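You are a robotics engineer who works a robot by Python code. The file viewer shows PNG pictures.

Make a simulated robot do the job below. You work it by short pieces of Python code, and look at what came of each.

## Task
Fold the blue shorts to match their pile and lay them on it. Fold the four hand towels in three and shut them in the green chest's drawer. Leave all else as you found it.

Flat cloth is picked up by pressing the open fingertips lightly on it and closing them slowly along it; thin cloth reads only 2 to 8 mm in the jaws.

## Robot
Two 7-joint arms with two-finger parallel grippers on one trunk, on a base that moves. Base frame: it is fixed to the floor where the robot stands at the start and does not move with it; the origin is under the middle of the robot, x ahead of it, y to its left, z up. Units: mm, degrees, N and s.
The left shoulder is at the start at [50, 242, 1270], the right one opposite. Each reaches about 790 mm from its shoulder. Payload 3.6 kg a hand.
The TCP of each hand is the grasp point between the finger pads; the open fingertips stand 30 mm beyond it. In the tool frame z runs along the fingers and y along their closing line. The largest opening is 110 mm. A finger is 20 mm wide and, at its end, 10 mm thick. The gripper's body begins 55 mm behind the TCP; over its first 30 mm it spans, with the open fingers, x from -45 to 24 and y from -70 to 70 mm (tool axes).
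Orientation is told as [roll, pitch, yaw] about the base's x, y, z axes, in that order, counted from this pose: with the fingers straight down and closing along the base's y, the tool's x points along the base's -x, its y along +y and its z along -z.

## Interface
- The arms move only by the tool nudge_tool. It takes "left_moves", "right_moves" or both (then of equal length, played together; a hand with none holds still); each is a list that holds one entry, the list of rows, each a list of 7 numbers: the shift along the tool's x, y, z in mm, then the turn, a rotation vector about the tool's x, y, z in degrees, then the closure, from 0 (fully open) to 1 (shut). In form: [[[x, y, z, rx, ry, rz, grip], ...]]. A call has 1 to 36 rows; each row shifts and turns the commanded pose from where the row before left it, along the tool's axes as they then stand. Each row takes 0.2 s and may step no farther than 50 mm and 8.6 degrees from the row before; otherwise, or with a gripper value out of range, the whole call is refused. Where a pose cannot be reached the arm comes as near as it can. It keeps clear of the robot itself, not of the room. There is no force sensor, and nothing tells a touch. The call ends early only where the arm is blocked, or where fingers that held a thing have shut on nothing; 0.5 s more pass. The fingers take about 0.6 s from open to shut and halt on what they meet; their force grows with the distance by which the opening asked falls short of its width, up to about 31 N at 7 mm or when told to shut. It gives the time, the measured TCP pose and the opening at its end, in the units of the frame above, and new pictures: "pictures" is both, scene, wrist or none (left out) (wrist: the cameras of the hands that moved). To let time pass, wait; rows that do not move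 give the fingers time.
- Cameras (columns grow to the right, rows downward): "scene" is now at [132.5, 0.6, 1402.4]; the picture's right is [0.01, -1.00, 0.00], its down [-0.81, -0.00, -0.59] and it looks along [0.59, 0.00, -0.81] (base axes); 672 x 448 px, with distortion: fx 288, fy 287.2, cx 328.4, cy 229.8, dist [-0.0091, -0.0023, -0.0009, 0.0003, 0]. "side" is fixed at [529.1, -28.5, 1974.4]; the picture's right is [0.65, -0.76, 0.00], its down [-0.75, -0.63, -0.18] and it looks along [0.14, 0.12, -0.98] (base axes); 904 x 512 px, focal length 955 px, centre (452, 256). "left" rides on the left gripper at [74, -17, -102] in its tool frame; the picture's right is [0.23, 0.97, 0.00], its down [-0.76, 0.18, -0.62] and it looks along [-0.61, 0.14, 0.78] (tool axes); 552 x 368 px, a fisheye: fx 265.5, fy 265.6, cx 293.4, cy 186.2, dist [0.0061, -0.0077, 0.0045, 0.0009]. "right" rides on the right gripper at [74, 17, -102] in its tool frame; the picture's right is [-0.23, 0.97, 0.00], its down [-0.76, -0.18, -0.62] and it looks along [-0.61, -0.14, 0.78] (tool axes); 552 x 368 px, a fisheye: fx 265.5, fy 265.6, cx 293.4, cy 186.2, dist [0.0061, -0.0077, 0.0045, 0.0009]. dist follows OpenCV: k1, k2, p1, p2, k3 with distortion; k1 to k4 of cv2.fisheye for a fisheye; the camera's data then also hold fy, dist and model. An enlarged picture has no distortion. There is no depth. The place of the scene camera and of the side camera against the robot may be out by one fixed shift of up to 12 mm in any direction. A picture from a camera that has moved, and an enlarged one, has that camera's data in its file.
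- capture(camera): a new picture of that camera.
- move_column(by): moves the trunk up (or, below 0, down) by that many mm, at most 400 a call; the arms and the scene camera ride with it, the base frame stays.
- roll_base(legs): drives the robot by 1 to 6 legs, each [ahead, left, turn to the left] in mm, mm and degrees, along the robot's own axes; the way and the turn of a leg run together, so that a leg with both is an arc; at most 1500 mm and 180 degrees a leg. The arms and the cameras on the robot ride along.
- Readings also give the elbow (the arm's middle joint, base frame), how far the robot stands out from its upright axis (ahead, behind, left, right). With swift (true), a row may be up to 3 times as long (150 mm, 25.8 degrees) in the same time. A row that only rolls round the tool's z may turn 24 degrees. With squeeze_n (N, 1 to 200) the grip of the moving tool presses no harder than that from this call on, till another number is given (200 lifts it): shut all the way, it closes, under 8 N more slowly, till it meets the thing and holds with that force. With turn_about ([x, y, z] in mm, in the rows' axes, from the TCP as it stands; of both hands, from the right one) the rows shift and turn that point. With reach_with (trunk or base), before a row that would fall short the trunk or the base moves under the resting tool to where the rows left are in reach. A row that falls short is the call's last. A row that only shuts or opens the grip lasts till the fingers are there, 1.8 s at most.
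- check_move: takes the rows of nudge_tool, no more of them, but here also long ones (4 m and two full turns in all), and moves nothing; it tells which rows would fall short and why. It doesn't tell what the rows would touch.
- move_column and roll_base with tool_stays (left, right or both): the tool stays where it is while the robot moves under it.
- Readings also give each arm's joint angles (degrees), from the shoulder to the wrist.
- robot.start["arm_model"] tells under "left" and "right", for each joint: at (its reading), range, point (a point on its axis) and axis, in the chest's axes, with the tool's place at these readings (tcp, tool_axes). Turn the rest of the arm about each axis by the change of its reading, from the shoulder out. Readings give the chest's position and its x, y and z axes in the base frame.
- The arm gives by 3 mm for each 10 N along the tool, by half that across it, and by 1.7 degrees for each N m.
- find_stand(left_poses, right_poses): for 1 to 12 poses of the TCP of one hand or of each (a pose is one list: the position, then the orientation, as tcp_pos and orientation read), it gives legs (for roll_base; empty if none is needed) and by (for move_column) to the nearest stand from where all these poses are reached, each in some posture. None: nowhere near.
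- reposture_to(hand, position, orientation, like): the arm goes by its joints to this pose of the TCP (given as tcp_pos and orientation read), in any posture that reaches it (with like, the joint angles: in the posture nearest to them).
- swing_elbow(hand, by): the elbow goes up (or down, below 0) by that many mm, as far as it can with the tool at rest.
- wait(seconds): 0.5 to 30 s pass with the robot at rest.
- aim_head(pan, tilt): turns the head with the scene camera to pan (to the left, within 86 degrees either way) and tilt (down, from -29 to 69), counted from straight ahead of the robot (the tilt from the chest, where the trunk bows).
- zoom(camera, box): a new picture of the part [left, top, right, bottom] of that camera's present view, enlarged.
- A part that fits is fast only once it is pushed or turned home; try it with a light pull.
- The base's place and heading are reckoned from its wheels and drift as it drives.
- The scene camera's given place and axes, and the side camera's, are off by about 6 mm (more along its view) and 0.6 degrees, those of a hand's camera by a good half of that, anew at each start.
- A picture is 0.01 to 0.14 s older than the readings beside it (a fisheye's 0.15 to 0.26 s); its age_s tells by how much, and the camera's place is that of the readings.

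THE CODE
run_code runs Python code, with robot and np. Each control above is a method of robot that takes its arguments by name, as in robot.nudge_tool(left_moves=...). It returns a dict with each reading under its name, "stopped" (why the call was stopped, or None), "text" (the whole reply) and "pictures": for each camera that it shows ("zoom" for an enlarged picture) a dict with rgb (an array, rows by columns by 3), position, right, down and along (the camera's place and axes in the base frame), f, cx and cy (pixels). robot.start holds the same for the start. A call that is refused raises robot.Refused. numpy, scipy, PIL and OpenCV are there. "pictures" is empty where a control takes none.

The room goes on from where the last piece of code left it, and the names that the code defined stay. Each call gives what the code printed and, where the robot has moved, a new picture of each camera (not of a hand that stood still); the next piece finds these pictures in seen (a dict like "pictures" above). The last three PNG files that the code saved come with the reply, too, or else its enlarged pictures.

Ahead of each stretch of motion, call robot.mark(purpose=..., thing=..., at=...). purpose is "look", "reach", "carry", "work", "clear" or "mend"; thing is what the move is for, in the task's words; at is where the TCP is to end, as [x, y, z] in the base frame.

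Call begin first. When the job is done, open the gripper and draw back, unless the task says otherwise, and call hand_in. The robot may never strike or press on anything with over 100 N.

Request:
begin()

```text
The code runs in /workdir/runs/start0.
clock: 0.0
left_tcp_pos: [372.6, 261.3, 1007.1]
left_orientation: [0.3, -0.2, 0.1]
left_grip_width: 110.0
left_joint angles: [46.7, 54.4, -47.4, 124.8, 116.9, -132.3, 106.0]
left_elbow: [197.1, 483.0, 1135.2]
right_tcp_pos: [402.2, -93.8, 1021.2]
right_orientation: [-0.3, -0.1, -0.1]
right_grip_width: 110.0
right_joint angles: [92.9, 29.7, -98.8, 111.5, 114.8, -98.3, 112.5]
right_elbow: [335.1, -370.9, 1256.0]
trunk travel left (down, up): [-385.0, 378.0]
robot x, y, heading: [-0.1, -1.2, -0.1]
stands out: [460.0, 280.0, 560.0, 430.0]
chest position: [30.3, 0.1, 1271.0]
chest axes: [[0.9966, 0.0, -0.0828], [0.0, 1.0, -0.0001], [0.0828, 0.0001, 0.9966]]
head pan, tilt: [0.3, 54.0]
at 0 s; pictures: scene, right, left, side
```

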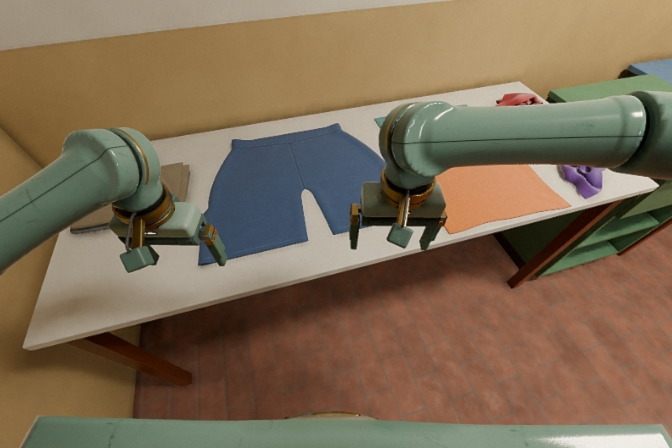

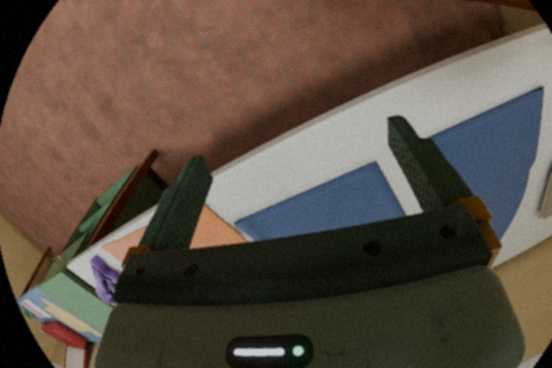

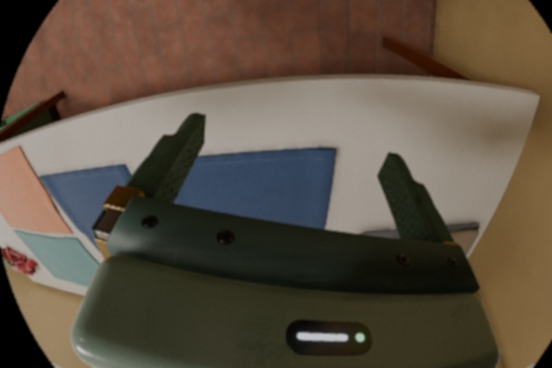

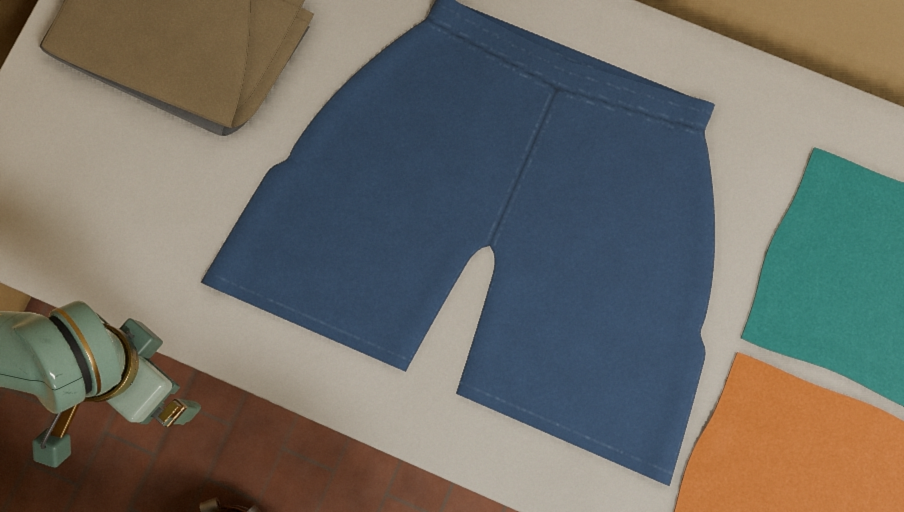

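```python
import json
s=robot.start
for k,v in s.items():
    if k=='pictures':
        for c,p in v.items():
            print(c,{kk:(vv if kk!='rgb' else vv.shape) for kk,vv in p.items()})
    else: print(k,v)
print([m for m in dir(robot) if not m.startswith('_')])
z=robot.zoom(camera='side',box=[20,0,340,180])
z=robot.zoom(camera='scene',box=[50,130,230,270])
z=robot.zoom(camera='scene',box=[420,40,672,290])
```

```text
stopped None
text clock: 0.0
left_tcp_pos: [372.6, 261.3, 1007.1]
left_orientation: [0.3, -0.2, 0.1]
left_grip_width: 110.0
left_joint angles: [46.7, 54.4, -47.4, 124.8, 116.9, -132.3, 106.0]
left_elbow: [197.1, 483.0, 1135.2]
right_tcp_pos: [402.2, -93.8, 1021.2]
right_orientation: [-0.3, -0.1, -0.1]
right_grip_width: 110.0
right_joint angles: [92.9, 29.7, -98.8, 111.5, 114.8, -98.3, 112.5]
right_elbow: [335.1, -370.9, 1256.0]
trunk travel left (down, up): [-385.0, 378.0]
robot x, y, heading: [-0.1, -1.2, -0.1]
stands out: [460.0, 280.0, 560.0, 430.0]
chest position: [30.3, 0.1, 1271.0]
chest axes: [[0.9966, 0.0, -0.0828], [0.0, 1.0, -0.0001], [0.0828, 0.0001, 0.9966]]
head pan, tilt: [0.3, 54.0]
clock 0.0
left_tcp_pos [372.6, 261.3, 1007.1]
left_orientation [0.3, -0.2, 0.1]
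left_grip_width 110.0
left_joint angles [46.7, 54.4, -47.4, 124.8, 116.9, -132.3, 106.0]
left_elbow [197.1, 483.0, 1135.2]
right_tcp_pos [402.2, -93.8, 1021.2]
right_orientation [-0.3, -0.1, -0.1]
right_grip_width 110.0
right_joint angles [92.9, 29.7, -98.8, 111.5, 114.8, -98.3, 112.5]
right_elbow [335.1, -370.9, 1256.0]
trunk travel left (down, up) [-385.0, 378.0]
robot x, y, heading [-0.1, -1.2, -0.1]
stands out [460.0, 280.0, 560.0, 430.0]
chest position [30.3, 0.1, 1271.0]
chest axes [[0.9966, 0.0, -0.0828], [0.0, 1.0, -0.0001], [0.0828, 0.0001, 0.9966]]
head pan, tilt [0.3, 54.0]
scene {'position': array([1.3250e+02, 6.0000e-01, 1.4024e+03]), 'right': array([ 5.8e-03, -1.0e+00,  1.0e-04]), 'down': array([-0.8095, -0.0047, -0.5872]), 'along': array([ 0.5872,  0.0033, -0.8095]), 'f': 288.0, 'cx': 328.4, 'cy': 229.8, 'fy': 287.2, 'dist': array([-0.0091, -0.0023, -0.0009,  0.0003,  0.    ]), 'model': 'radial', 'age_s': 0.077, 'rgb': (448, 672, 3)}
right {'position': array([ 327.7,  -76.5, 1122.2]), 'right': array([ 0.2292,  0.9734, -0.0056]), 'down': array([ 0.7605, -0.1754,  0.6251]), 'along': array([ 0.6076, -0.1475, -0.7805]), 'f': 265.5, 'cx': 293.4, 'cy': 186.2, 'fy': 265.6, 'dist': array([ 0.0061, -0.0077,  0.0045,  0.0009]), 'model': 'fisheye', 'age_s': 0.194, 'rgb': (368, 552, 3)}
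left {'position': array([ 298.8,  242.7, 1108.6]), 'right': array([-0.2287,  0.9735,  0.0031]), 'down': array([0.7598, 0.1764, 0.6258]), 'along': array([ 0.6086,  0.1455, -0.78  ]), 'f': 265.5, 'cx': 293.4, 'cy': 186.2, 'fy': 265.6, 'dist': array([ 0.0061, -0.0077,  0.0045,  0.0009]), 'model': 'fisheye', 'age_s': 0.211, 'rgb': (368, 552, 3)}
side {'position': array([ 529.1,  -28.5, 1974.4]), 'right': array([ 0.6453, -0.764 ,  0.    ]), 'down': array([-0.751 , -0.6344, -0.1831]), 'along': array([ 0.1399,  0.1182, -0.9831]), 'f': 955.4, 'cx': 452.0, 'cy': 256.0, 'age_s': 0.082, 'rgb': (512, 904, 3)}
arm_model {'left': {'at': [46.69, 54.42, -47.45, 124.8, 116.9, -132.33, 106.02], 'range': [[-66.0, 170.0], [-23.0, 147.0], [-147.0, 147.0], [2.0, 144.0], [-164.0, 164.0], [-164.0, 164.0], [-172.0, 172.0]], 'point': [[19.4, 173.6, 0.2], [19.4, 241.6, 0.2], [59.0, 317.7, -37.1], [177.8, 482.9, -121.8], [248.7, 420.0, -102.9], [346.1, 260.2, -45.2], [350.8, 260.5, -100.0]], 'axis': [[0.0, -1.0, -0.0001], [0.6856, -0.0001, 0.7279], [-0.4235, -0.8134, 0.3988], [-0.1047, -0.3934, -0.9134], [-0.4972, 0.8161, -0.2945], [-0.8728, 0.2355, 0.4276], [-0.0864, -0.0053, 0.9962]], 'slides': [False, False, False, False, False, False, False], 'tcp': [362.5, 261.2, -234.5], 'tool_axes': [[-0.9963, -0.0011, -0.0864], [-0.0016, 1.0, 0.0052], [0.0864, 0.0053, -0.9962]]}, 'right': {'at': [92.93, 29.68, -98.8, 111.53, 114.81, -98.28, 112.55], 'range': [[-66.0, 170.0], [-23.0, 147.0], [-147.0, 147.0], [2.0, 144.0], [-164.0, 164.0], [-164.0, 164.0], [-172.0, 172.0]], 'point': [[19.4, -173.8, 0.2], [19.4, -241.8, 0.2], [100.6, -288.2, 4.4], [304.6, -371.3, 10.4], [346.7, -285.2, -2.2], [374.7, -93.1, -28.6], [379.4, -93.4, -83.4]], 'axis': [[0.0, -1.0, -0.0001], [0.0515, 0.0001, -0.9987], [0.8677, -0.4952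, 0.0447], [0.0248, 0.1329, 0.9908], [0.1434, 0.9804, -0.1351], [0.8404, 0.3278, -0.4317], [0.0852, -0.0047, -0.9964]], 'slides': [False, False, False, False, False, False, False], 'tcp': [390.9, -94.0, -217.9], 'tool_axes': [[-0.9964, 0.0023, -0.0852], [0.0027, 1.0, -0.0045], [0.0852, -0.0047, -0.9964]]}}
['Refused', 'start']
at 0 s; pictures: 002_zoom.png, 003_zoom.png, 004_zoom.png
```

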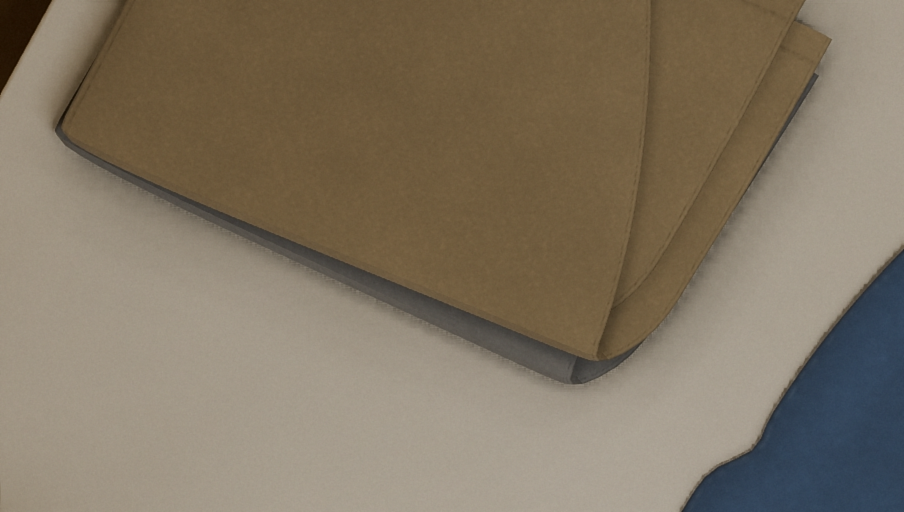

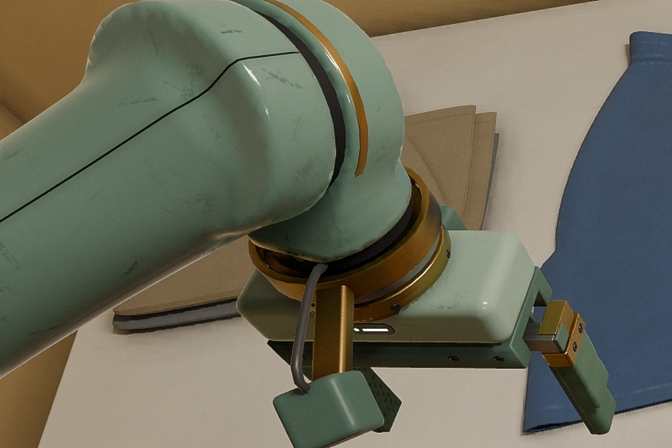

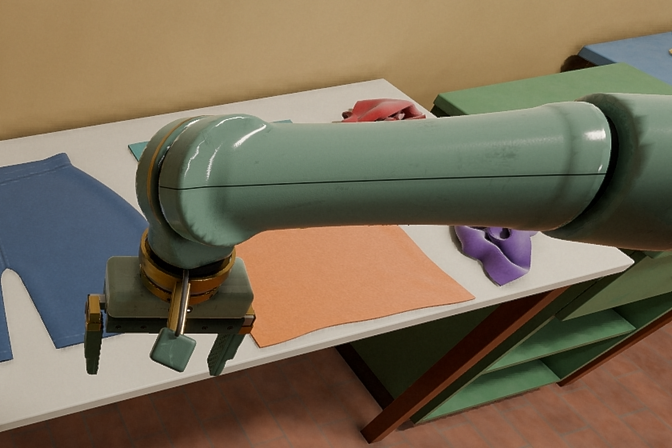

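```python
import numpy as np, cv2
from PIL import Image, ImageDraw
from scipy.spatial.transform import Rotation as Rot
def Kmat(p): return np.array([[p['f'],0,p['cx']],[0,p.get('fy',p['f']),p['cy']],[0,0,1.]])
def Rcam(p): return np.stack([p['right'],p['down'],p['along']],1).astype(float)
def ray(p,uv):
    uv=np.array(uv,float).reshape(-1,1,2)
    m=p.get('model')
    if m=='fisheye': n=cv2.fisheye.undistortPoints(uv,Kmat(p),np.array(p['dist'],float)).reshape(-1,2)
    elif m=='radial': n=cv2.undistortPoints(uv,Kmat(p),np.array(p['dist'],float)).reshape(-1,2)
    else: n=(uv.reshape(-1,2)-[p['cx'],p['cy']])/[p['f'],p.get('fy',p['f'])]
    d=np.c_[n,np.ones(len(n))]@Rcam(p).T
    return d/np.linalg.norm(d,axis=1,keepdims=True)
def onz(p,uv,z):
    d=ray(p,uv); o=np.array(p['position'],float)
    return o+d*((z-o[2])/d[:,2:3])
def proj(p,X):
    X=np.array(X,float).reshape(-1,3)
    c=(X-np.array(p['position']))@Rcam(p)
    m=p.get('model')
    if m=='fisheye':
        r=np.hypot(c[:,0],c[:,1]); th=np.arctan2(r,c[:,2]); k=p['dist']
        td=th*(1+k[0]*th**2+k[1]*th**4+k[2]*th**6+k[3]*th**8)
        n=c[:,:2]/np.maximum(r,1e-9)[:,None]*td[:,None]
    else:
        n=c[:,:2]/np.maximum(c[:,2:3],1e-6)
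        if m=='radial':
            k1,k2,p1,p2,k3=p['dist']; r2=np.minimum((n**2).sum(1),4); x,y=n[:,0],n[:,1]
            g=1+k1*r2+k2*r2**2+k3*r2**3
            n=np.c_[x*g+2*p1*x*y+p2*(r2+2*x*x), y*g+p1*(r2+2*y*y)+2*p2*x*y]
    return n*[p['f'],p.get('fy',p['f'])]+[p['cx'],p['cy']]
def tri(*pairs):
    A=np.zeros((3,3));b=np.zeros(3);L=[]
    for p,uv in pairs:
        d=ray(p,uv)[0];o=np.array(p['position'],float);M=np.eye(3)-np.outer(d,d);A+=M;b+=M@o;L.append((M,o))
    X=np.linalg.solve(A,b)
    return X,[round(float(np.linalg.norm(M@(X-o))),1) for M,o in L]
np.set_printoptions(precision=1,suppress=True,linewidth=160)
P0=robot.start['pictures']
sc,sd=P0['scene'],P0['side']
for a,b in [((198,265),(202,282)),((307,240),(407,371)),((333,234),(457,393)),((305,189),(488,246)),((339,123),(714,103)),((375,119),(814,148))]:
    print(tri((sc,a),(sd,b)))
```

```text
(array([471.7, 327.8, 783.7]), [6.4, 6.4])
(array([551.9,  61.5, 778.4]), [2.6, 2.6])
(array([571. ,  -5.1, 779.5]), [4.1, 4.1])
(array([739.5,  81.6, 774.7]), [7.3, 7.3])
(array([1078.7,  -24.4,  773.7]), [8.8, 8.8])
(array([1117.3, -162.1,  765.7]), [8.6, 8.6])
at 0 s; pictures: none, as the robot has not moved
```

```python
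robot.mark(purpose='look',thing='green chest and hand towels',at=[402,-94,1021])
r=robot.aim_head(pan=-48,tilt=32)
print(r['text'])
```

```text
clock: 1.6
left_tcp_pos: [372.6, 261.2, 1007.1]
left_orientation: [0.3, -0.2, 0.1]
left_grip_width: 110.0
left_joint angles: [46.7, 54.4, -47.4, 124.8, 116.9, -132.3, 106.0]
left_elbow: [197.1, 483.0, 1135.2]
right_tcp_pos: [402.2, -93.8, 1021.2]
right_orientation: [-0.3, -0.1, -0.1]
right_grip_width: 110.0
right_joint angles: [92.9, 29.7, -98.8, 111.5, 114.8, -98.3, 112.5]
right_elbow: [335.1, -370.9, 1256.0]
trunk travel left (down, up): [-385.0, 378.0]
robot x, y, heading: [-0.1, -1.2, -0.1]
stands out: [460.0, 280.0, 560.0, 430.0]
chest position: [30.3, 0.1, 1271.0]
chest axes: [[0.9966, 0.0, -0.0828], [0.0, 1.0, -0.0001], [0.0828, 0.0001, 0.9966]]
head pan, tilt: [-48.1, 32.0]
at 2 s; pictures: scene, side
```

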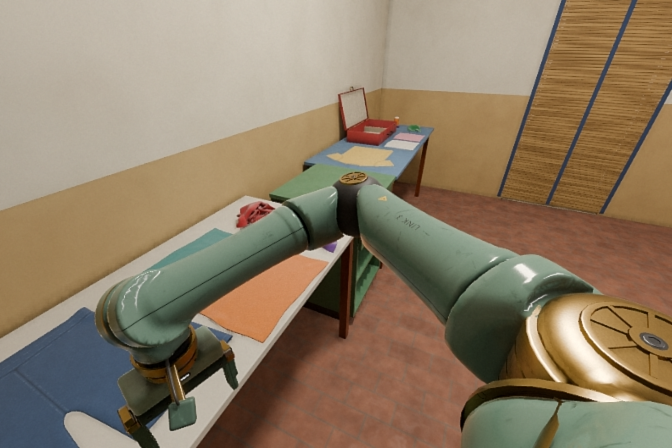

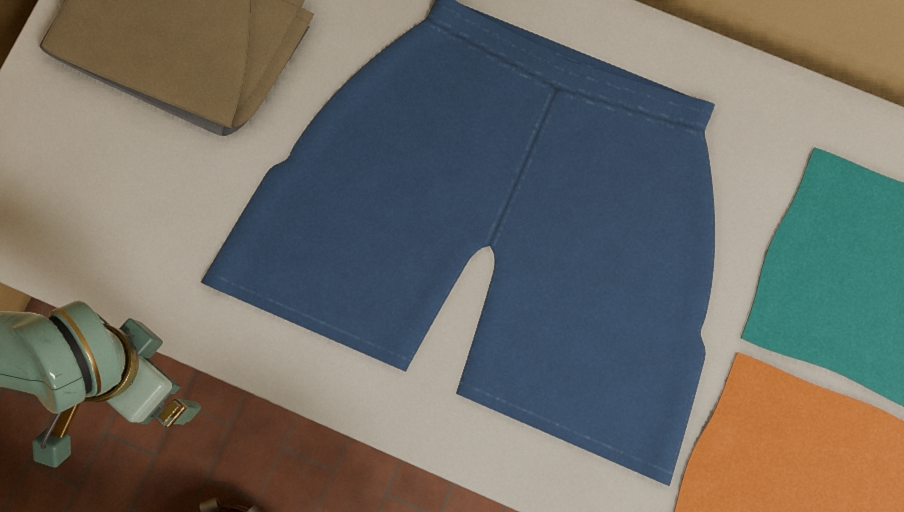

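```python
S1=seen['scene']
z=robot.zoom(camera='scene',box=[290,80,450,190]); Image.fromarray(z['pictures']['zoom']['rgb']).save('a.png')
def topview(p,z,origin,ang,u=(-500,500),v=(-500,500),s=1.0,grid=100):
    # local frame: a = along 'ang' direction (up in image), b = left
    ca,sa=np.cos(np.radians(ang)),np.sin(np.radians(ang))
    A=np.arange(u[1],u[0],-1/s);B=np.arange(v[1],v[0],-1/s)
    AA,BB=np.meshgrid(A,B,indexing='ij')
    X=np.stack([origin[0]+AA*ca-BB*sa,origin[1]+AA*sa+BB*ca,np.full_like(AA,z)],-1)
    q=proj(p,X.reshape(-1,3)).reshape(len(A),len(B),2).astype(np.float32)
    im=cv2.remap(np.ascontiguousarray(p['rgb']),q[...,0],q[...,1],cv2.INTER_CUBIC)
    if grid:
        ov=im.copy()
        for a in range(int(np.ceil(u[0]/grid))*grid,int(u[1])+1,grid):
            y=int((u[1]-a)*s);cv2.line(ov,(0,y),(im.shape[1],y),(255,255,255),1)
        for b in range(int(np.ceil(v[0]/grid))*grid,int(v[1])+1,grid):
            x=int((v[1]-b)*s);cv2.line(ov,(x,0),(x,im.shape[0]),(255,255,255),1)
        im=cv2.addWeighted(ov,0.3,im,0.7,0)
        for a in range(int(np.ceil(u[0]/grid))*grid,int(u[1])+1,grid):
            y=int((u[1]-a)*s);cv2.putText(im,str(a),(2,y-2),0,0.4,(255,255,0),1)
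        for b in range(int(np.ceil(v[0]/grid))*grid,int(v[1])+1,grid):
            x=int((v[1]-b)*s);cv2.putText(im,str(b),(x+2,12),0,0.4,(255,255,0),1)
    return im
def save(im,n): Image.fromarray(im).save(n)
print(onz(sc,[(25,349),(658,188),(521,82),(200,133)],775))
print(onz(sd,[(0,281),(520,512),(640,0),(904,105)],775))
save(topview(sc,775,(0,0),0,(200,1500),(-1400,800),0.6),'b.png')
save(topview(sd,775,(0,0),0,(200,1300),(-600,800),0.9),'c.png')
```

```text
[[  273.6   637.3   775. ]
 [  750.7 -1004.3   775. ]
 [ 1385.4  -827.1   775. ]
 [ 1013.1   464.6   775. ]]
[[ 304.4  533.7  775. ]
 [ 511.2 -151.9  775. ]
 [1130.2  148.5  775. ]
 [1237.9 -208.2  775. ]]
at 2 s; pictures: a.png, b.png, c.png
```

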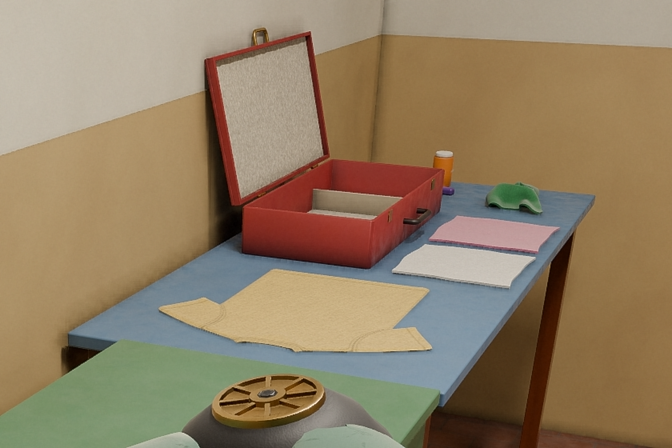

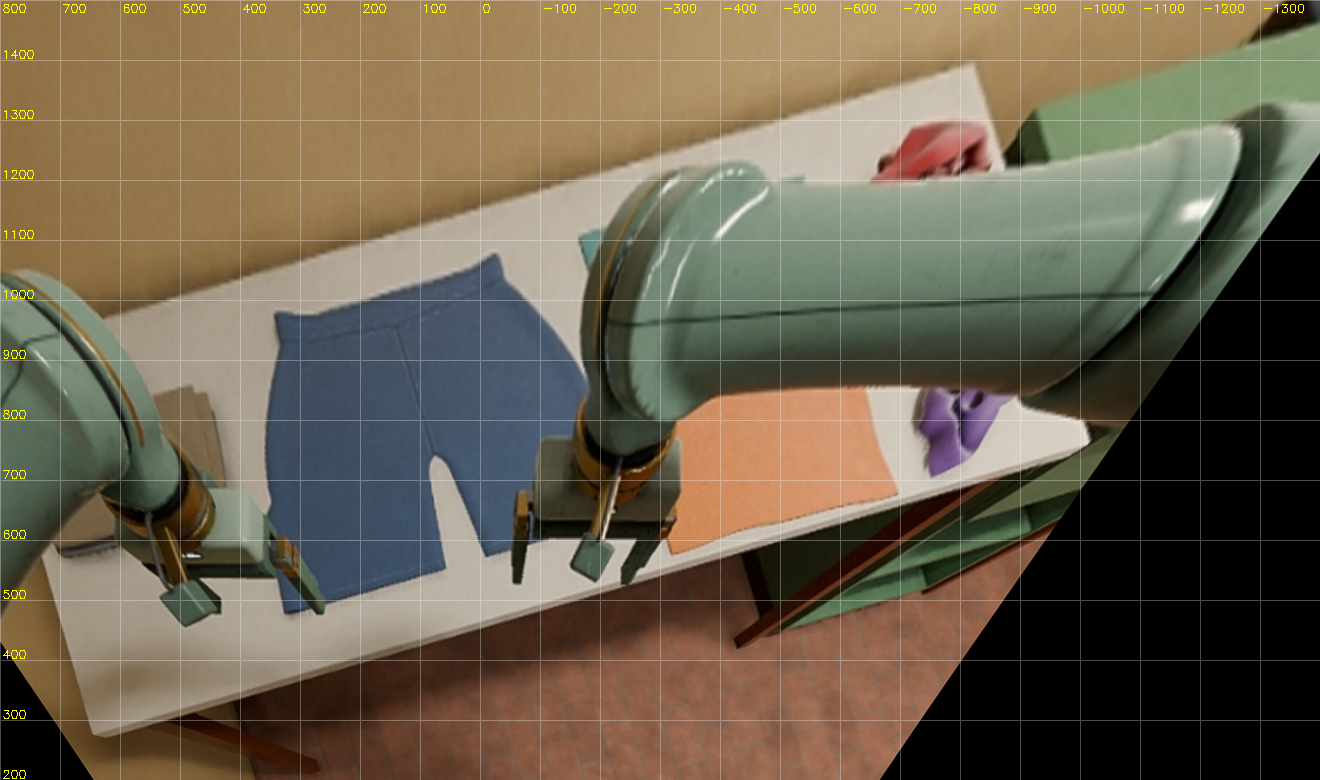

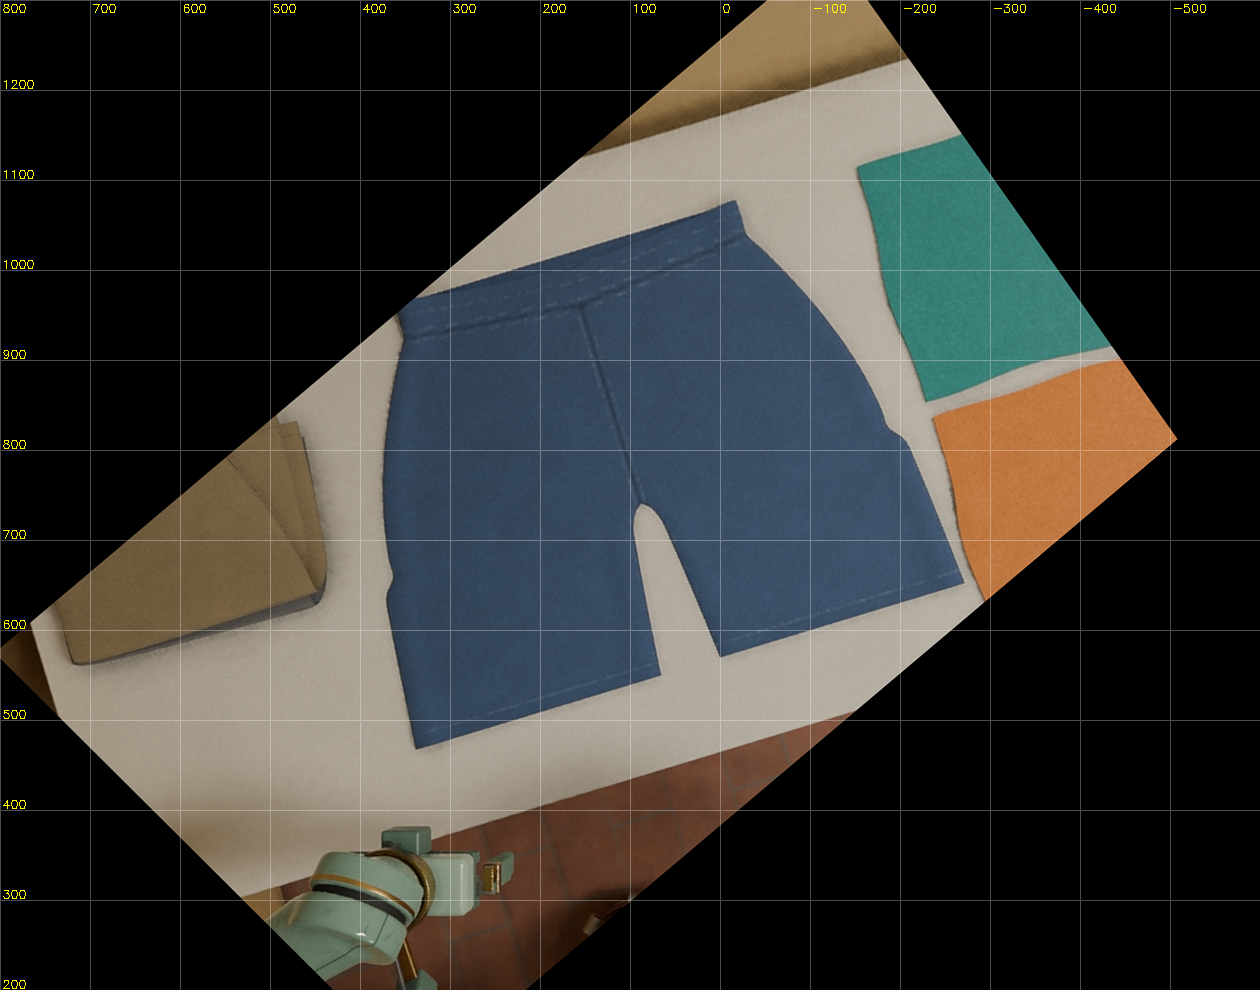

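```python
import time
TH=16.7; ZT=775.
def Rz(d): return Rot.from_euler('z',d,degrees=True).as_matrix()
def T2W(p): return (Rz(TH)@np.array(p,float).T).T
def W2T(p): return (Rz(-TH)@np.array(p,float).T).T
print('shorts',W2T(onz(sd,[(202,282),(407,371),(457,393),(669,485),(488,246),(714,103),(705,133),(428,20),(555,90),(289,160),(702,335)],ZT+2)))
print('waistL',W2T(onz(sc,[(232,139)],ZT+2)))
print('pile',W2T(onz(sd,[(41,47),(232,128),(313,13)],ZT+25)))
print('teal',W2T(onz(sd,[(814,148),(742,337),(736,352)],ZT+2)))
print('S1',W2T(onz(S1,[(216,228),(298,255),(327,263),(263,341),(200,313)],ZT+2)))
def zp(px,box,w=672,h=448):
    # pixel in zoom -> pixel in full
    cx=(box[0]+box[2])/2;cy=(box[1]+box[3])/2; k=max((box[2]-box[0])/w,(box[3]-box[1])/h)
    return [(cx+(u-w/2)*k,cy+(v-h/2)*k) for u,v in px]
Z=z['pictures']['zoom']
print('far cloths',W2T(onz(Z,[(392,271),(511,288),(536,258),(424,245),(429,239),(537,251),(559,227),(457,217)],ZT)))
print('blue table',W2T(onz(Z,[(69,333),(441,393),(595,195)],ZT)))
R0=np.diag([-1.,1,-1])
def ori2R(o): return Rot.from_euler('xyz',o,degrees=True).as_matrix()@R0
def R2ori(R): return Rot.from_matrix(R@R0.T).as_euler('xyz',degrees=True)
for a in (700,850,1010):
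    pl=list(T2W([a,50,805]))+[0,0,TH]; pr=list(T2W([a,-300,805]))+[0,0,TH]
    r=robot.find_stand(left_poses=[pl],right_poses=[pr]); print(a,r['text'])
```

```text
shorts [[ 546.   187.1  777. ]
 [ 547.   -97.1  777. ]
 [ 547.  -165.1  777. ]
 [ 548.  -446.6  777. ]
 [ 733.4 -127.4  777. ]
 [1027.9 -324.7  777. ]
 [ 984.8 -328.4  777. ]
 [ 984.6   66.9  777. ]
 [ 961.3 -126.2  777. ]
 [ 735.1  154.4  777. ]
 [ 735.7 -418.5  777. ]]
waistL [[1033.3   46.7  777. ]]
pile [[739.9 509.7 800. ]
 [739.9 233.2 800. ]
 [924.1 204.5 800. ]]
teal [[1022.3 -465.8  777. ]
 [ 753.4 -465.5  777. ]
 [ 732.7 -465.1  777. ]]
S1 [[ 993.2 -867.8  777. ]
 [ 569.2 -851.9  777. ]
 [ 448.8 -855.1  777. ]
 [ 460.3 -480.5  777. ]
 [ 687.4 -480.   777. ]]
far cloths [[  680.3 -2414.1   775. ]
 [  441.9 -2400.1   775. ]
 [  437.  -2633.8   775. ]
 [  672.8 -2634.3   775. ]
 [  675.6 -2687.4   775. ]
 [  444.9 -2689.5   775. ]
 [  436.7 -2915.1   775. ]
 [  666.4 -2908.    775. ]]
blue table [[ 1080.  -1808.7   775. ]
 [  430.5 -1808.8   775. ]
 [  408.9 -3276.4   775. ]]
700 legs: [[150.0, 0.0, 0.0]]
by: -300.0
850 legs: [[375.0, 0.0, 0.0], [0.0, 0.0, 15.0]]
by: -100.0
1010 legs: None
by: None
at 2 s; pictures: scene, side
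```

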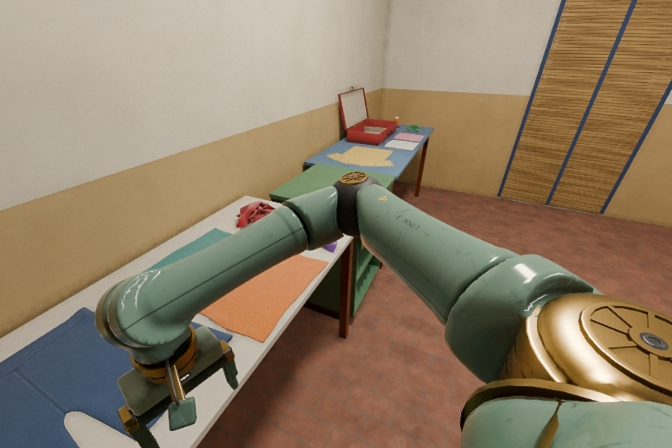

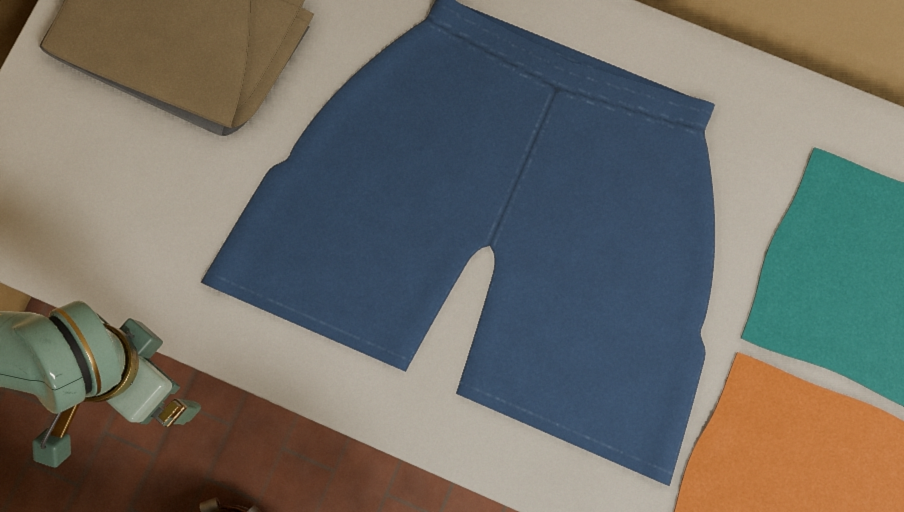

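```python
z1=robot.zoom(camera='side',box=[0,290,400,512])
z2=robot.zoom(camera='side',box=[400,0,760,200])
print(onz(sd,[(220,503)],0),onz(sd,[(220,503)],300),onz(sd,[(220,503)],800))
for a in (600,650,700,750,800,850,900,950,1010):
  for pit in (0,-30):
    R=Rz(TH)@ori2R([0,pit,0])
    o=list(R2ori(R))
    pl=list(T2W([a,50,805]))+o
    r=robot.find_stand(left_poses=[pl]); print(a,pit,np.round(R[:,2],2),r['text'].replace('\n',' '))
```

```text
[[124.9 239.2   0. ]] [[186.3 198.5 300. ]] [[288.7 130.7 800. ]]
600 0 [ 0.  0. -1.] legs: [] by: -200.0
600 -30 [ 0.5  0.1 -0.9] legs: [] by: -100.0
650 0 [ 0.  0. -1.] legs: [] by: -300.0
650 -30 [ 0.5  0.1 -0.9] legs: [] by: -100.0
700 0 [ 0.  0. -1.] legs: [[75.0, 0.0, 0.0]] by: -200.0
700 -30 [ 0.5  0.1 -0.9] legs: [] by: -200.0
750 0 [ 0.  0. -1.] legs: [[75.0, 0.0, 0.0]] by: -300.0
750 -30 [ 0.5  0.1 -0.9] legs: [] by: -300.0
800 0 [ 0.  0. -1.] legs: [[225.0, 0.0, 0.0]] by: -100.0
800 -30 [ 0.5  0.1 -0.9] legs: [[75.0, 0.0, 0.0]] by: -200.0
850 0 [ 0.  0. -1.] legs: [[225.0, 0.0, 0.0]] by: -200.0
850 -30 [ 0.5  0.1 -0.9] legs: [[75.0, 0.0, 0.0]] by: -300.0
900 0 [ 0.  0. -1.] legs: [[300.0, -75.0, 0.0]] by: -200.0
900 -30 [ 0.5  0.1 -0.9] legs: [[150.0, 0.0, 0.0]] by: -300.0
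950 0 [ 0.  0. -1.] legs: [[375.0, 0.0, 0.0]] by: -100.0
950 -30 [ 0.5  0.1 -0.9] legs: [[225.0, 0.0, 0.0]] by: -200.0
1010 0 [ 0.  0. -1.] legs: [[375.0, 0.0, 0.0], [0.0, 0.0, -15.0]] by: -100.0
1010 -30 [ 0.5  0.1 -0.9] legs: [[300.0, -75.0, 0.0]] by: -200.0
at 2 s; pictures: scene, side, 012_zoom.png, 013_zoom.png
```

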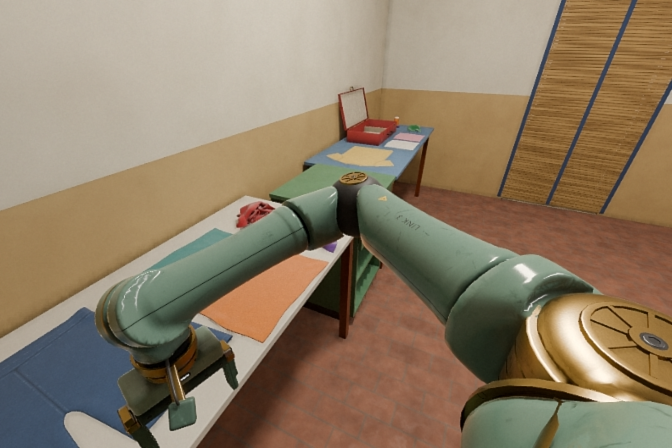

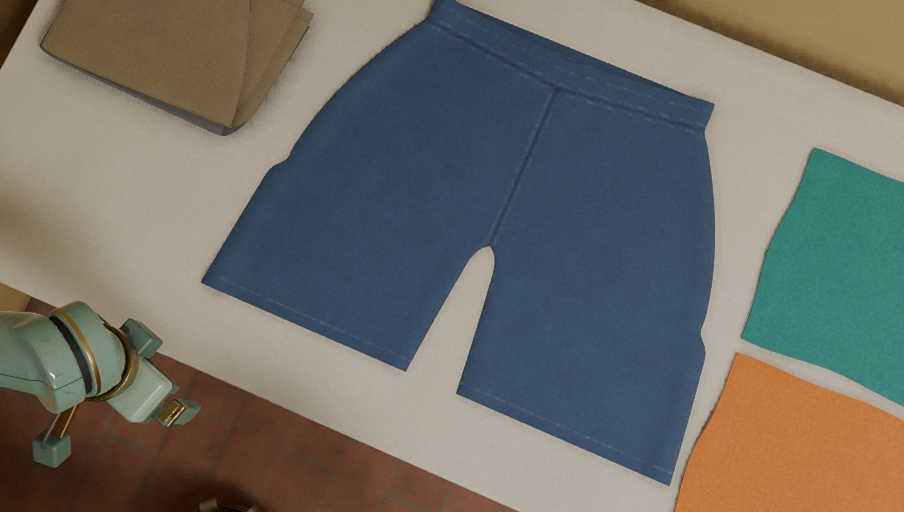

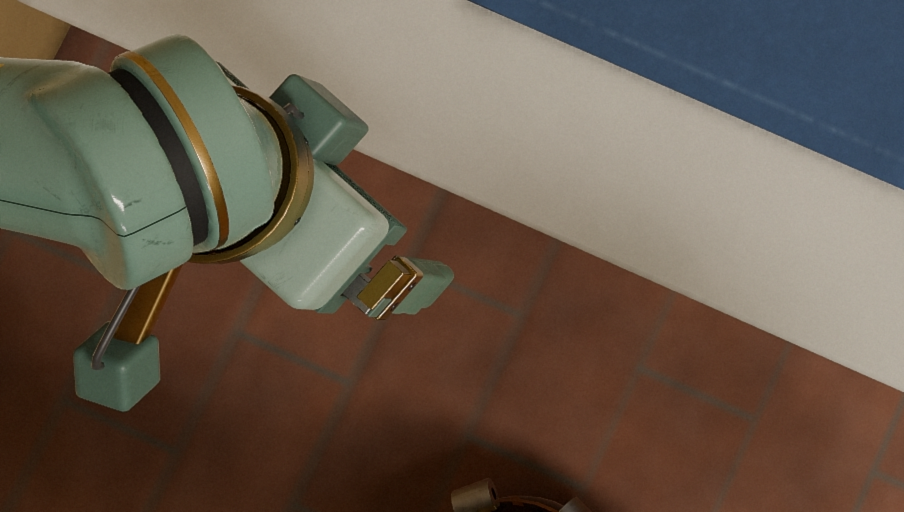

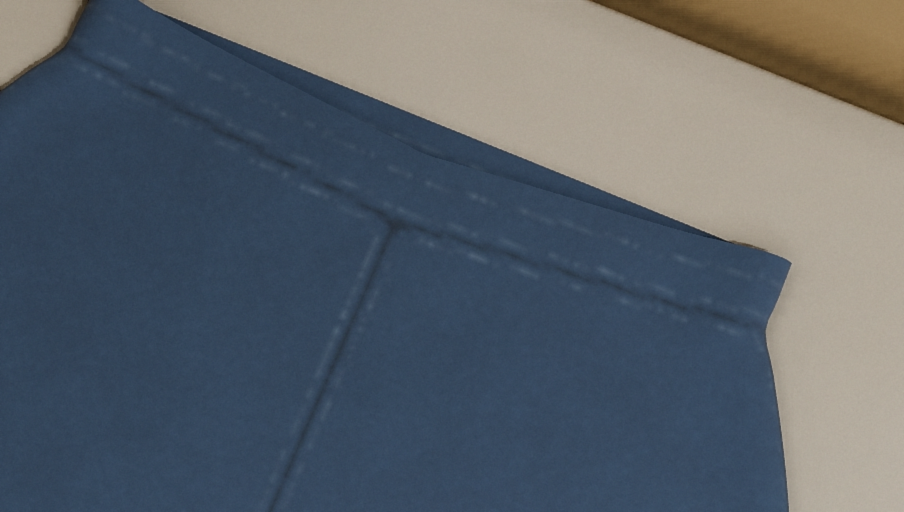

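```python
print('wall left floor',W2T(onz(sc,[(141,326),(137,370),(133,415)],0)))
print('leg foot',W2T(onz(sc,[(191,378),(512,288)],0)))
print('side wall floor',W2T(onz(z1['pictures']['zoom'],[(70,30),(55,58)],0)))
print('table corners',W2T(onz(sc,[(23,347),(658,187),(521,82)],775)))
print('table left edge side',W2T(onz(sd,[(0,68),(35,0)],775)))
AM=robot.start['arm_model']
def fk(hand,q):
    m=AM[hand]; R=np.eye(3); t=np.zeros(3); pts=[];axs=[]
    for i in range(7):
        p=np.array(m['point'][i]);ax=np.array(m['axis'][i]);ax=ax/np.linalg.norm(ax)
        pts.append(R@p+t);axs.append(R@ax)
        Ri=Rot.from_rotvec(ax*np.radians(q[i]-m['at'][i])).as_matrix()
        t=R@(p-Ri@p)+t; R=R@Ri
    return R@np.array(m['tcp'])+t, R@np.array(m['tool_axes']).T, np.array(pts),np.array(axs)
for h in ('left','right'):
    p,R,pts,axs=fk(h,AM[h]['at'])
    C=np.array(s['chest axes']).T; c=np.array(s['chest position'])
    print(C@p+c, R2ori(C@R), C@pts[3]+c)
    p,R,pts,axs=fk(h,[0,0,0,0,0,0,0]); print(p,R,pts,axs)
```

```text
wall left floor [[803.  714.    0. ]
 [598.4 715.8   0. ]
 [420.4 717.5   0. ]]
leg foot [[  498.2   483.1     0. ]
 [  465.9 -1144.4     0. ]]
side wall floor [[403.  736.2   0. ]
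 [374.5 736.6   0. ]]
table corners [[  450.9   537.2   775. ]
 [  433.7 -1181.7   775. ]
 [ 1089.3 -1190.3   775. ]]
table left edge side [[697.2 560.3 775. ]
 [801.1 563.3 775. ]]
[ 372.2  261.3 1007.3] [ 0.3 -0.2  0.1] [ 197.4  483.  1134.8]
[  19.9  241.6 -789.8] [[-1. -0.  0.]
 [-0.  1.  0.]
 [-0.  0. -1.]] [[  19.4  173.6    0.2]
 [  19.4  241.6    0.2]
 [  19.4  241.6  -93.3]
 [  48.7  241.7 -311.8]
 [  19.6  241.7 -404. ]
 [  19.7  241.7 -599.8]
 [  19.8  241.7 -654.8]] [[ 0.  -1.  -0. ]
 [ 1.  -0.   0. ]
 [-0.  -0.   1. ]
 [ 0.  -1.  -0. ]
 [-0.  -0.   1. ]
 [-0.  -0.9  0.5]
 [-0.  -0.   1. ]]
[ 401.8  -93.9 1021.5] [-0.3 -0.1 -0.1] [ 334.7 -371.2 1256.2]
[  19.8 -241.6 -789.9] [[-1. -0.  0.]
 [-0.  1.  0.]
 [-0.  0. -1.]] [[  19.4 -173.8    0.2]
 [  19.4 -241.8    0.2]
 [  19.5 -241.8  -93.4]
 [  48.7 -241.8 -311.8]
 [  19.6 -241.8 -404. ]
 [  19.7 -241.6 -599.9]
 [  19.7 -241.6 -654.9]] [[ 0.  -1.  -0. ]
 [-1.   0.  -0. ]
 [ 0.   0.  -1. ]
 [ 0.  -1.  -0. ]
 [ 0.   0.  -1. ]
 [ 0.  -0.9 -0.5]
 [ 0.   0.  -1. ]]
at 2 s; pictures: none, as the robot has not moved
```

```python
def rodr(ax,t):
    K=np.array([[0,-ax[2],ax[1]],[ax[2],0,-ax[0]],[-ax[1],ax[0],0]]);return np.eye(3)+np.sin(t)*K+(1-np.cos(t))*K@K
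ZERO={}
for h in ('left','right'):
    p,R,pts,axs=fk(h,[0]*7); U,_,V=np.linalg.svd(R); ZERO[h]=(p,U@V,pts,axs/np.linalg.norm(axs,axis=1,keepdims=True))
def fk(hand,q):
    p0,R0_,P,A=ZERO[hand]; R=np.eye(3);t=np.zeros(3);pts=np.zeros((7,3));axs=np.zeros((7,3))
    for i in range(7):
        pts[i]=R@P[i]+t;axs[i]=R@A[i];Ri=rodr(A[i],np.radians(q[i]))
        t=R@(P[i]-Ri@P[i])+t;R=R@Ri
    return R@p0+t,R@R0_,pts,axs
LIM=np.array(AM['left']['range'])
def ik(hand,p,R,q0,it=60,center=0.0):
    q=np.array(q0,float); mid=LIM.mean(1); half=(LIM[:,1]-LIM[:,0])/2
    for k in range(it):
        pp,RR,pts,axs=fk(hand,q)
        e=np.r_[p-pp,200*cv2.Rodrigues(R@RR.T)[0].ravel()]
        J=np.r_[np.cross(axs,pp-pts).T,200*axs.T]
        if np.linalg.norm(e)<0.3 and (center==0 or k>25): break
        n=np.linalg.norm(e); 
        if n>80: e=e*80/n
        Ji=J.T@np.linalg.inv(J@J.T+25*np.eye(6))
        u=(q-mid)/half
        dq=Ji@e+(np.eye(7)-Ji@J)@(-(center*u**5+ (np.abs(u)>0.93)*np.sign(u)*0.05))
        q=np.clip(q+np.degrees(dq),LIM[:,0]+1,LIM[:,1]-1)
    pp,RR,pts,axs=fk(hand,q)
    return q,np.linalg.norm(p-pp),np.degrees(np.linalg.norm(cv2.Rodrigues(R@RR.T)[0])),pts
C=np.array(s['chest axes']).T; c=np.array(s['chest position'])
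for h in ('left','right'):
    for dz in (-100,-200,-300):
        p=C.T@(np.array(s[h+'_tcp_pos'])-c-[0,0,dz]);R=C.T@ori2R(s[h+'_orientation'])
        q,e,er,pts=ik(h,p,R,s[h+'_joint angles']); print(h,dz,q,round(e,1),round(er,1),C@pts[3]+c+[0,0,dz])
# reach check by the robot itself
def rows_long(hand,st,p,R,g=0):
    Rc=ori2R(st[hand+'_orientation']);pc=np.array(st[hand+'_tcp_pos'])
    return list(Rc.T@(np.array(p)-pc))+list(Rot.from_matrix(Rc.T@R).as_rotvec(degrees=True))+[g]
for a in (600,700,800):
    r=robot.check_move(left_moves=[[rows_long('left',s,T2W([a,100,805]),Rz(TH)@R0)]]);print(r['text'])
```

```text
left -100 [  69.    57.5  -53.8  126.2  141.4 -141.   118.6] 0.0 0.0 [ 226.1  492.2 1103.7]
left -200 [  94.8   57.5  -64.2  120.9  163.  -146.8  125.4] 0.0 0.0 [ 239.4  490.8 1082.7]
left -300 [ 154.8   50.1 -122.1  109.3  163.  -117.7   90. ] 16.5 5.0 [ 172.6  465.1 1151.7]
right -100 [ 106.2   30.   -95.5  111.9  132.3 -105.2  114.4] 0.0 0.0 [ 329.2 -372.8 1223.4]
right -200 [ 119.4   28.9  -93.3  106.1  150.1 -113.2  114.4] 0.0 0.0 [ 311.5 -366.9 1187.9]
right -300 [ 133.7   25.3  -96.    93.9  163.  -122.4  111.8] 16.3 5.0 [ 280.5 -349.  1152.5]
every row is in reach
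left hand would fall short: row 1 (row 1: the arm is stretched; short by 53.0 mm and 2.0 degrees; the last pose is in reach with the trunk moved by -200.0 mm; with reach_with the robot looks for a place from which the rows are in reach)
left hand would fall short: row 1 (row 1: the arm is stretched; short by 144.0 mm and 6.0 degrees; the last pose is in reach with the trunk moved by -250.0 mm; with reach_with the robot looks for a place from which the rows are in reach)
at 2 s; pictures: scene, side
```

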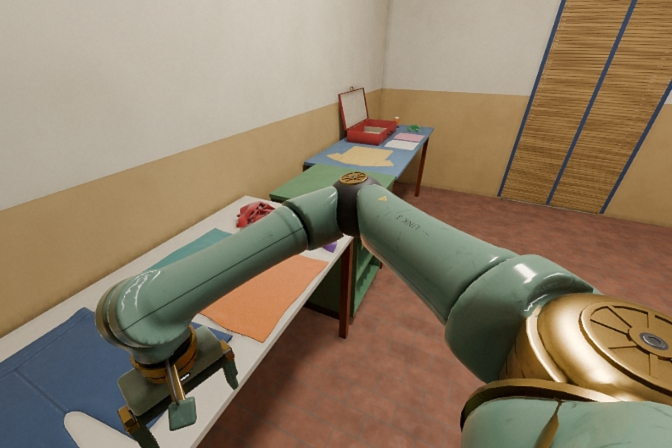

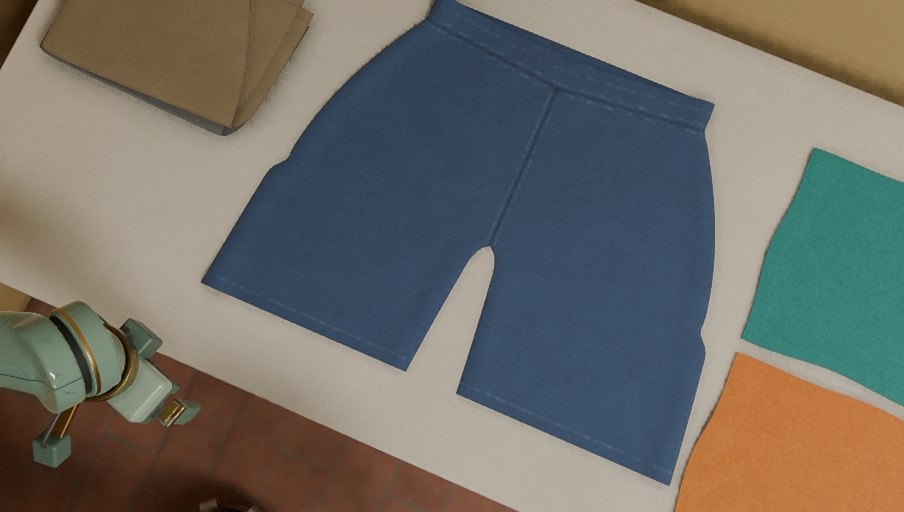

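```python
robot.mark(purpose='reach',thing='blue shorts',at=[372,261,887])
st=robot.move_column(by=-120); print(st['text'])
st=robot.aim_head(pan=10,tilt=54)
```

```text
clock: 3.5
left_tcp_pos: [372.3, 261.4, 887.7]
left_orientation: [0.2, 0.0, 0.1]
left_grip_width: 110.0
left_joint angles: [71.2, 64.5, -72.6, 132.2, 111.1, -111.6, 102.1]
left_elbow: [227.9, 511.1, 1078.9]
right_tcp_pos: [401.4, -93.9, 902.2]
right_orientation: [-0.2, -0.2, -0.1]
right_grip_width: 110.0
right_joint angles: [109.5, 28.4, -111.1, 119.3, 113.4, -85.2, 114.5]
right_elbow: [369.9, -365.9, 1184.0]
trunk travel left (down, up): [-265.0, 498.0]
robot x, y, heading: [-0.2, -1.2, -0.1]
stands out: [460.0, 280.0, 580.0, 430.0]
chest position: [64.6, 0.0, 1152.2]
chest axes: [[0.9837, 0.0, -0.1801], [0.0, 1.0, -0.0001], [0.1801, 0.0001, 0.9837]]
head pan, tilt: [-48.1, 32.0]
at 5 s; pictures: scene, right, left, side
```

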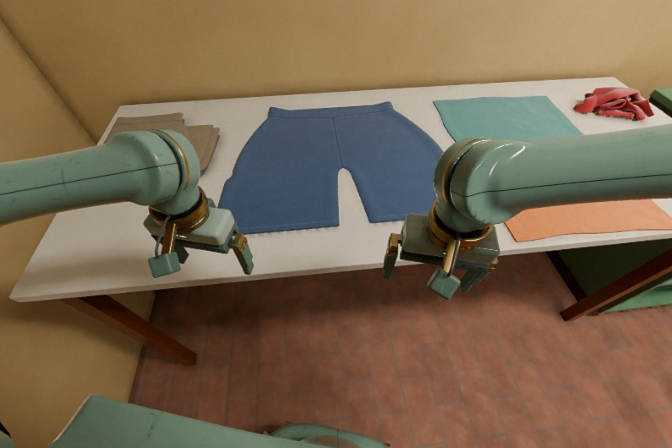

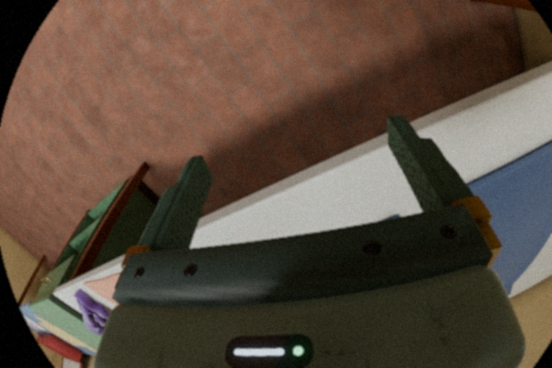

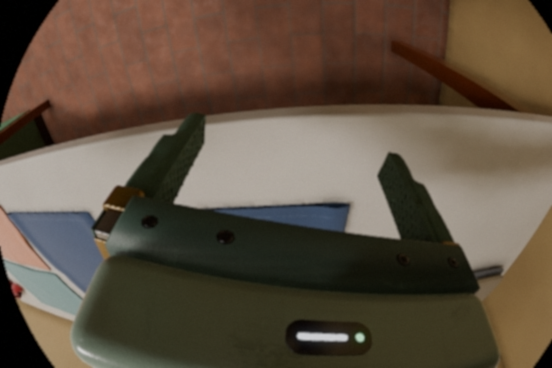

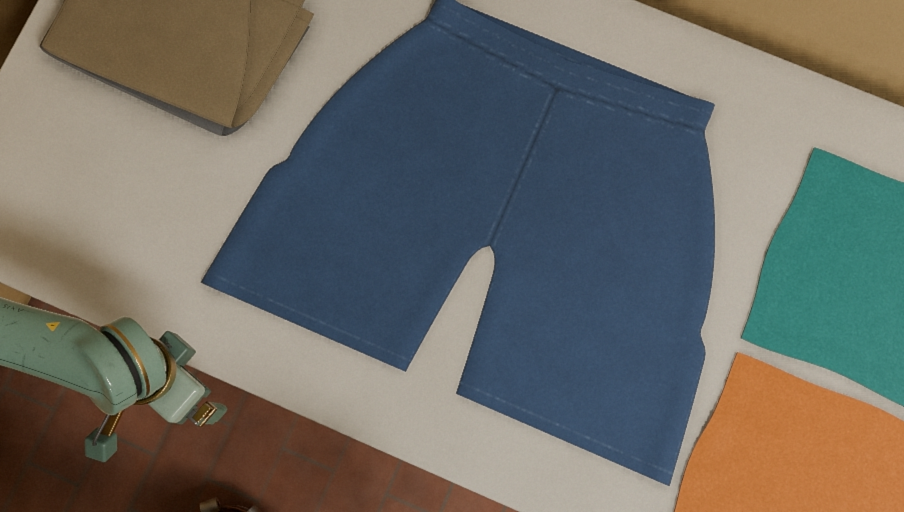

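```python
S2=seen['scene']; print({k:v for k,v in S2.items() if k!='rgb'})
Zp=robot.zoom(camera='scene',box=[95,95,235,188])['pictures']['zoom']
Zr=robot.zoom(camera='scene',box=[552,62,672,142])['pictures']['zoom']
Zb=robot.zoom(camera='scene',box=[230,350,410,448])['pictures']['zoom']
print(W2T(onz(S2,[(330,422)],300)),onz(S2,[(330,422)],775),onz(S2,[(330,422)],500))
```

```text
{'position': array([ 176.8,   14.7, 1281. ]), 'right': array([ 0.2, -1. ,  0. ]), 'down': array([-0.8, -0.1, -0.6]), 'along': array([ 0.6,  0.1, -0.8]), 'f': 288.0, 'cx': 328.4, 'cy': 229.8, 'fy': 287.2, 'dist': array([-0., -0., -0.,  0.,  0.]), 'model': 'radial', 'age_s': 0.073}
[[207.7 -45.2 300. ]] [[194.9  15.6 775. ]] [[204.8  16.  500. ]]
at 5 s; pictures: 040_zoom.png, 041_zoom.png, 042_zoom.png
```

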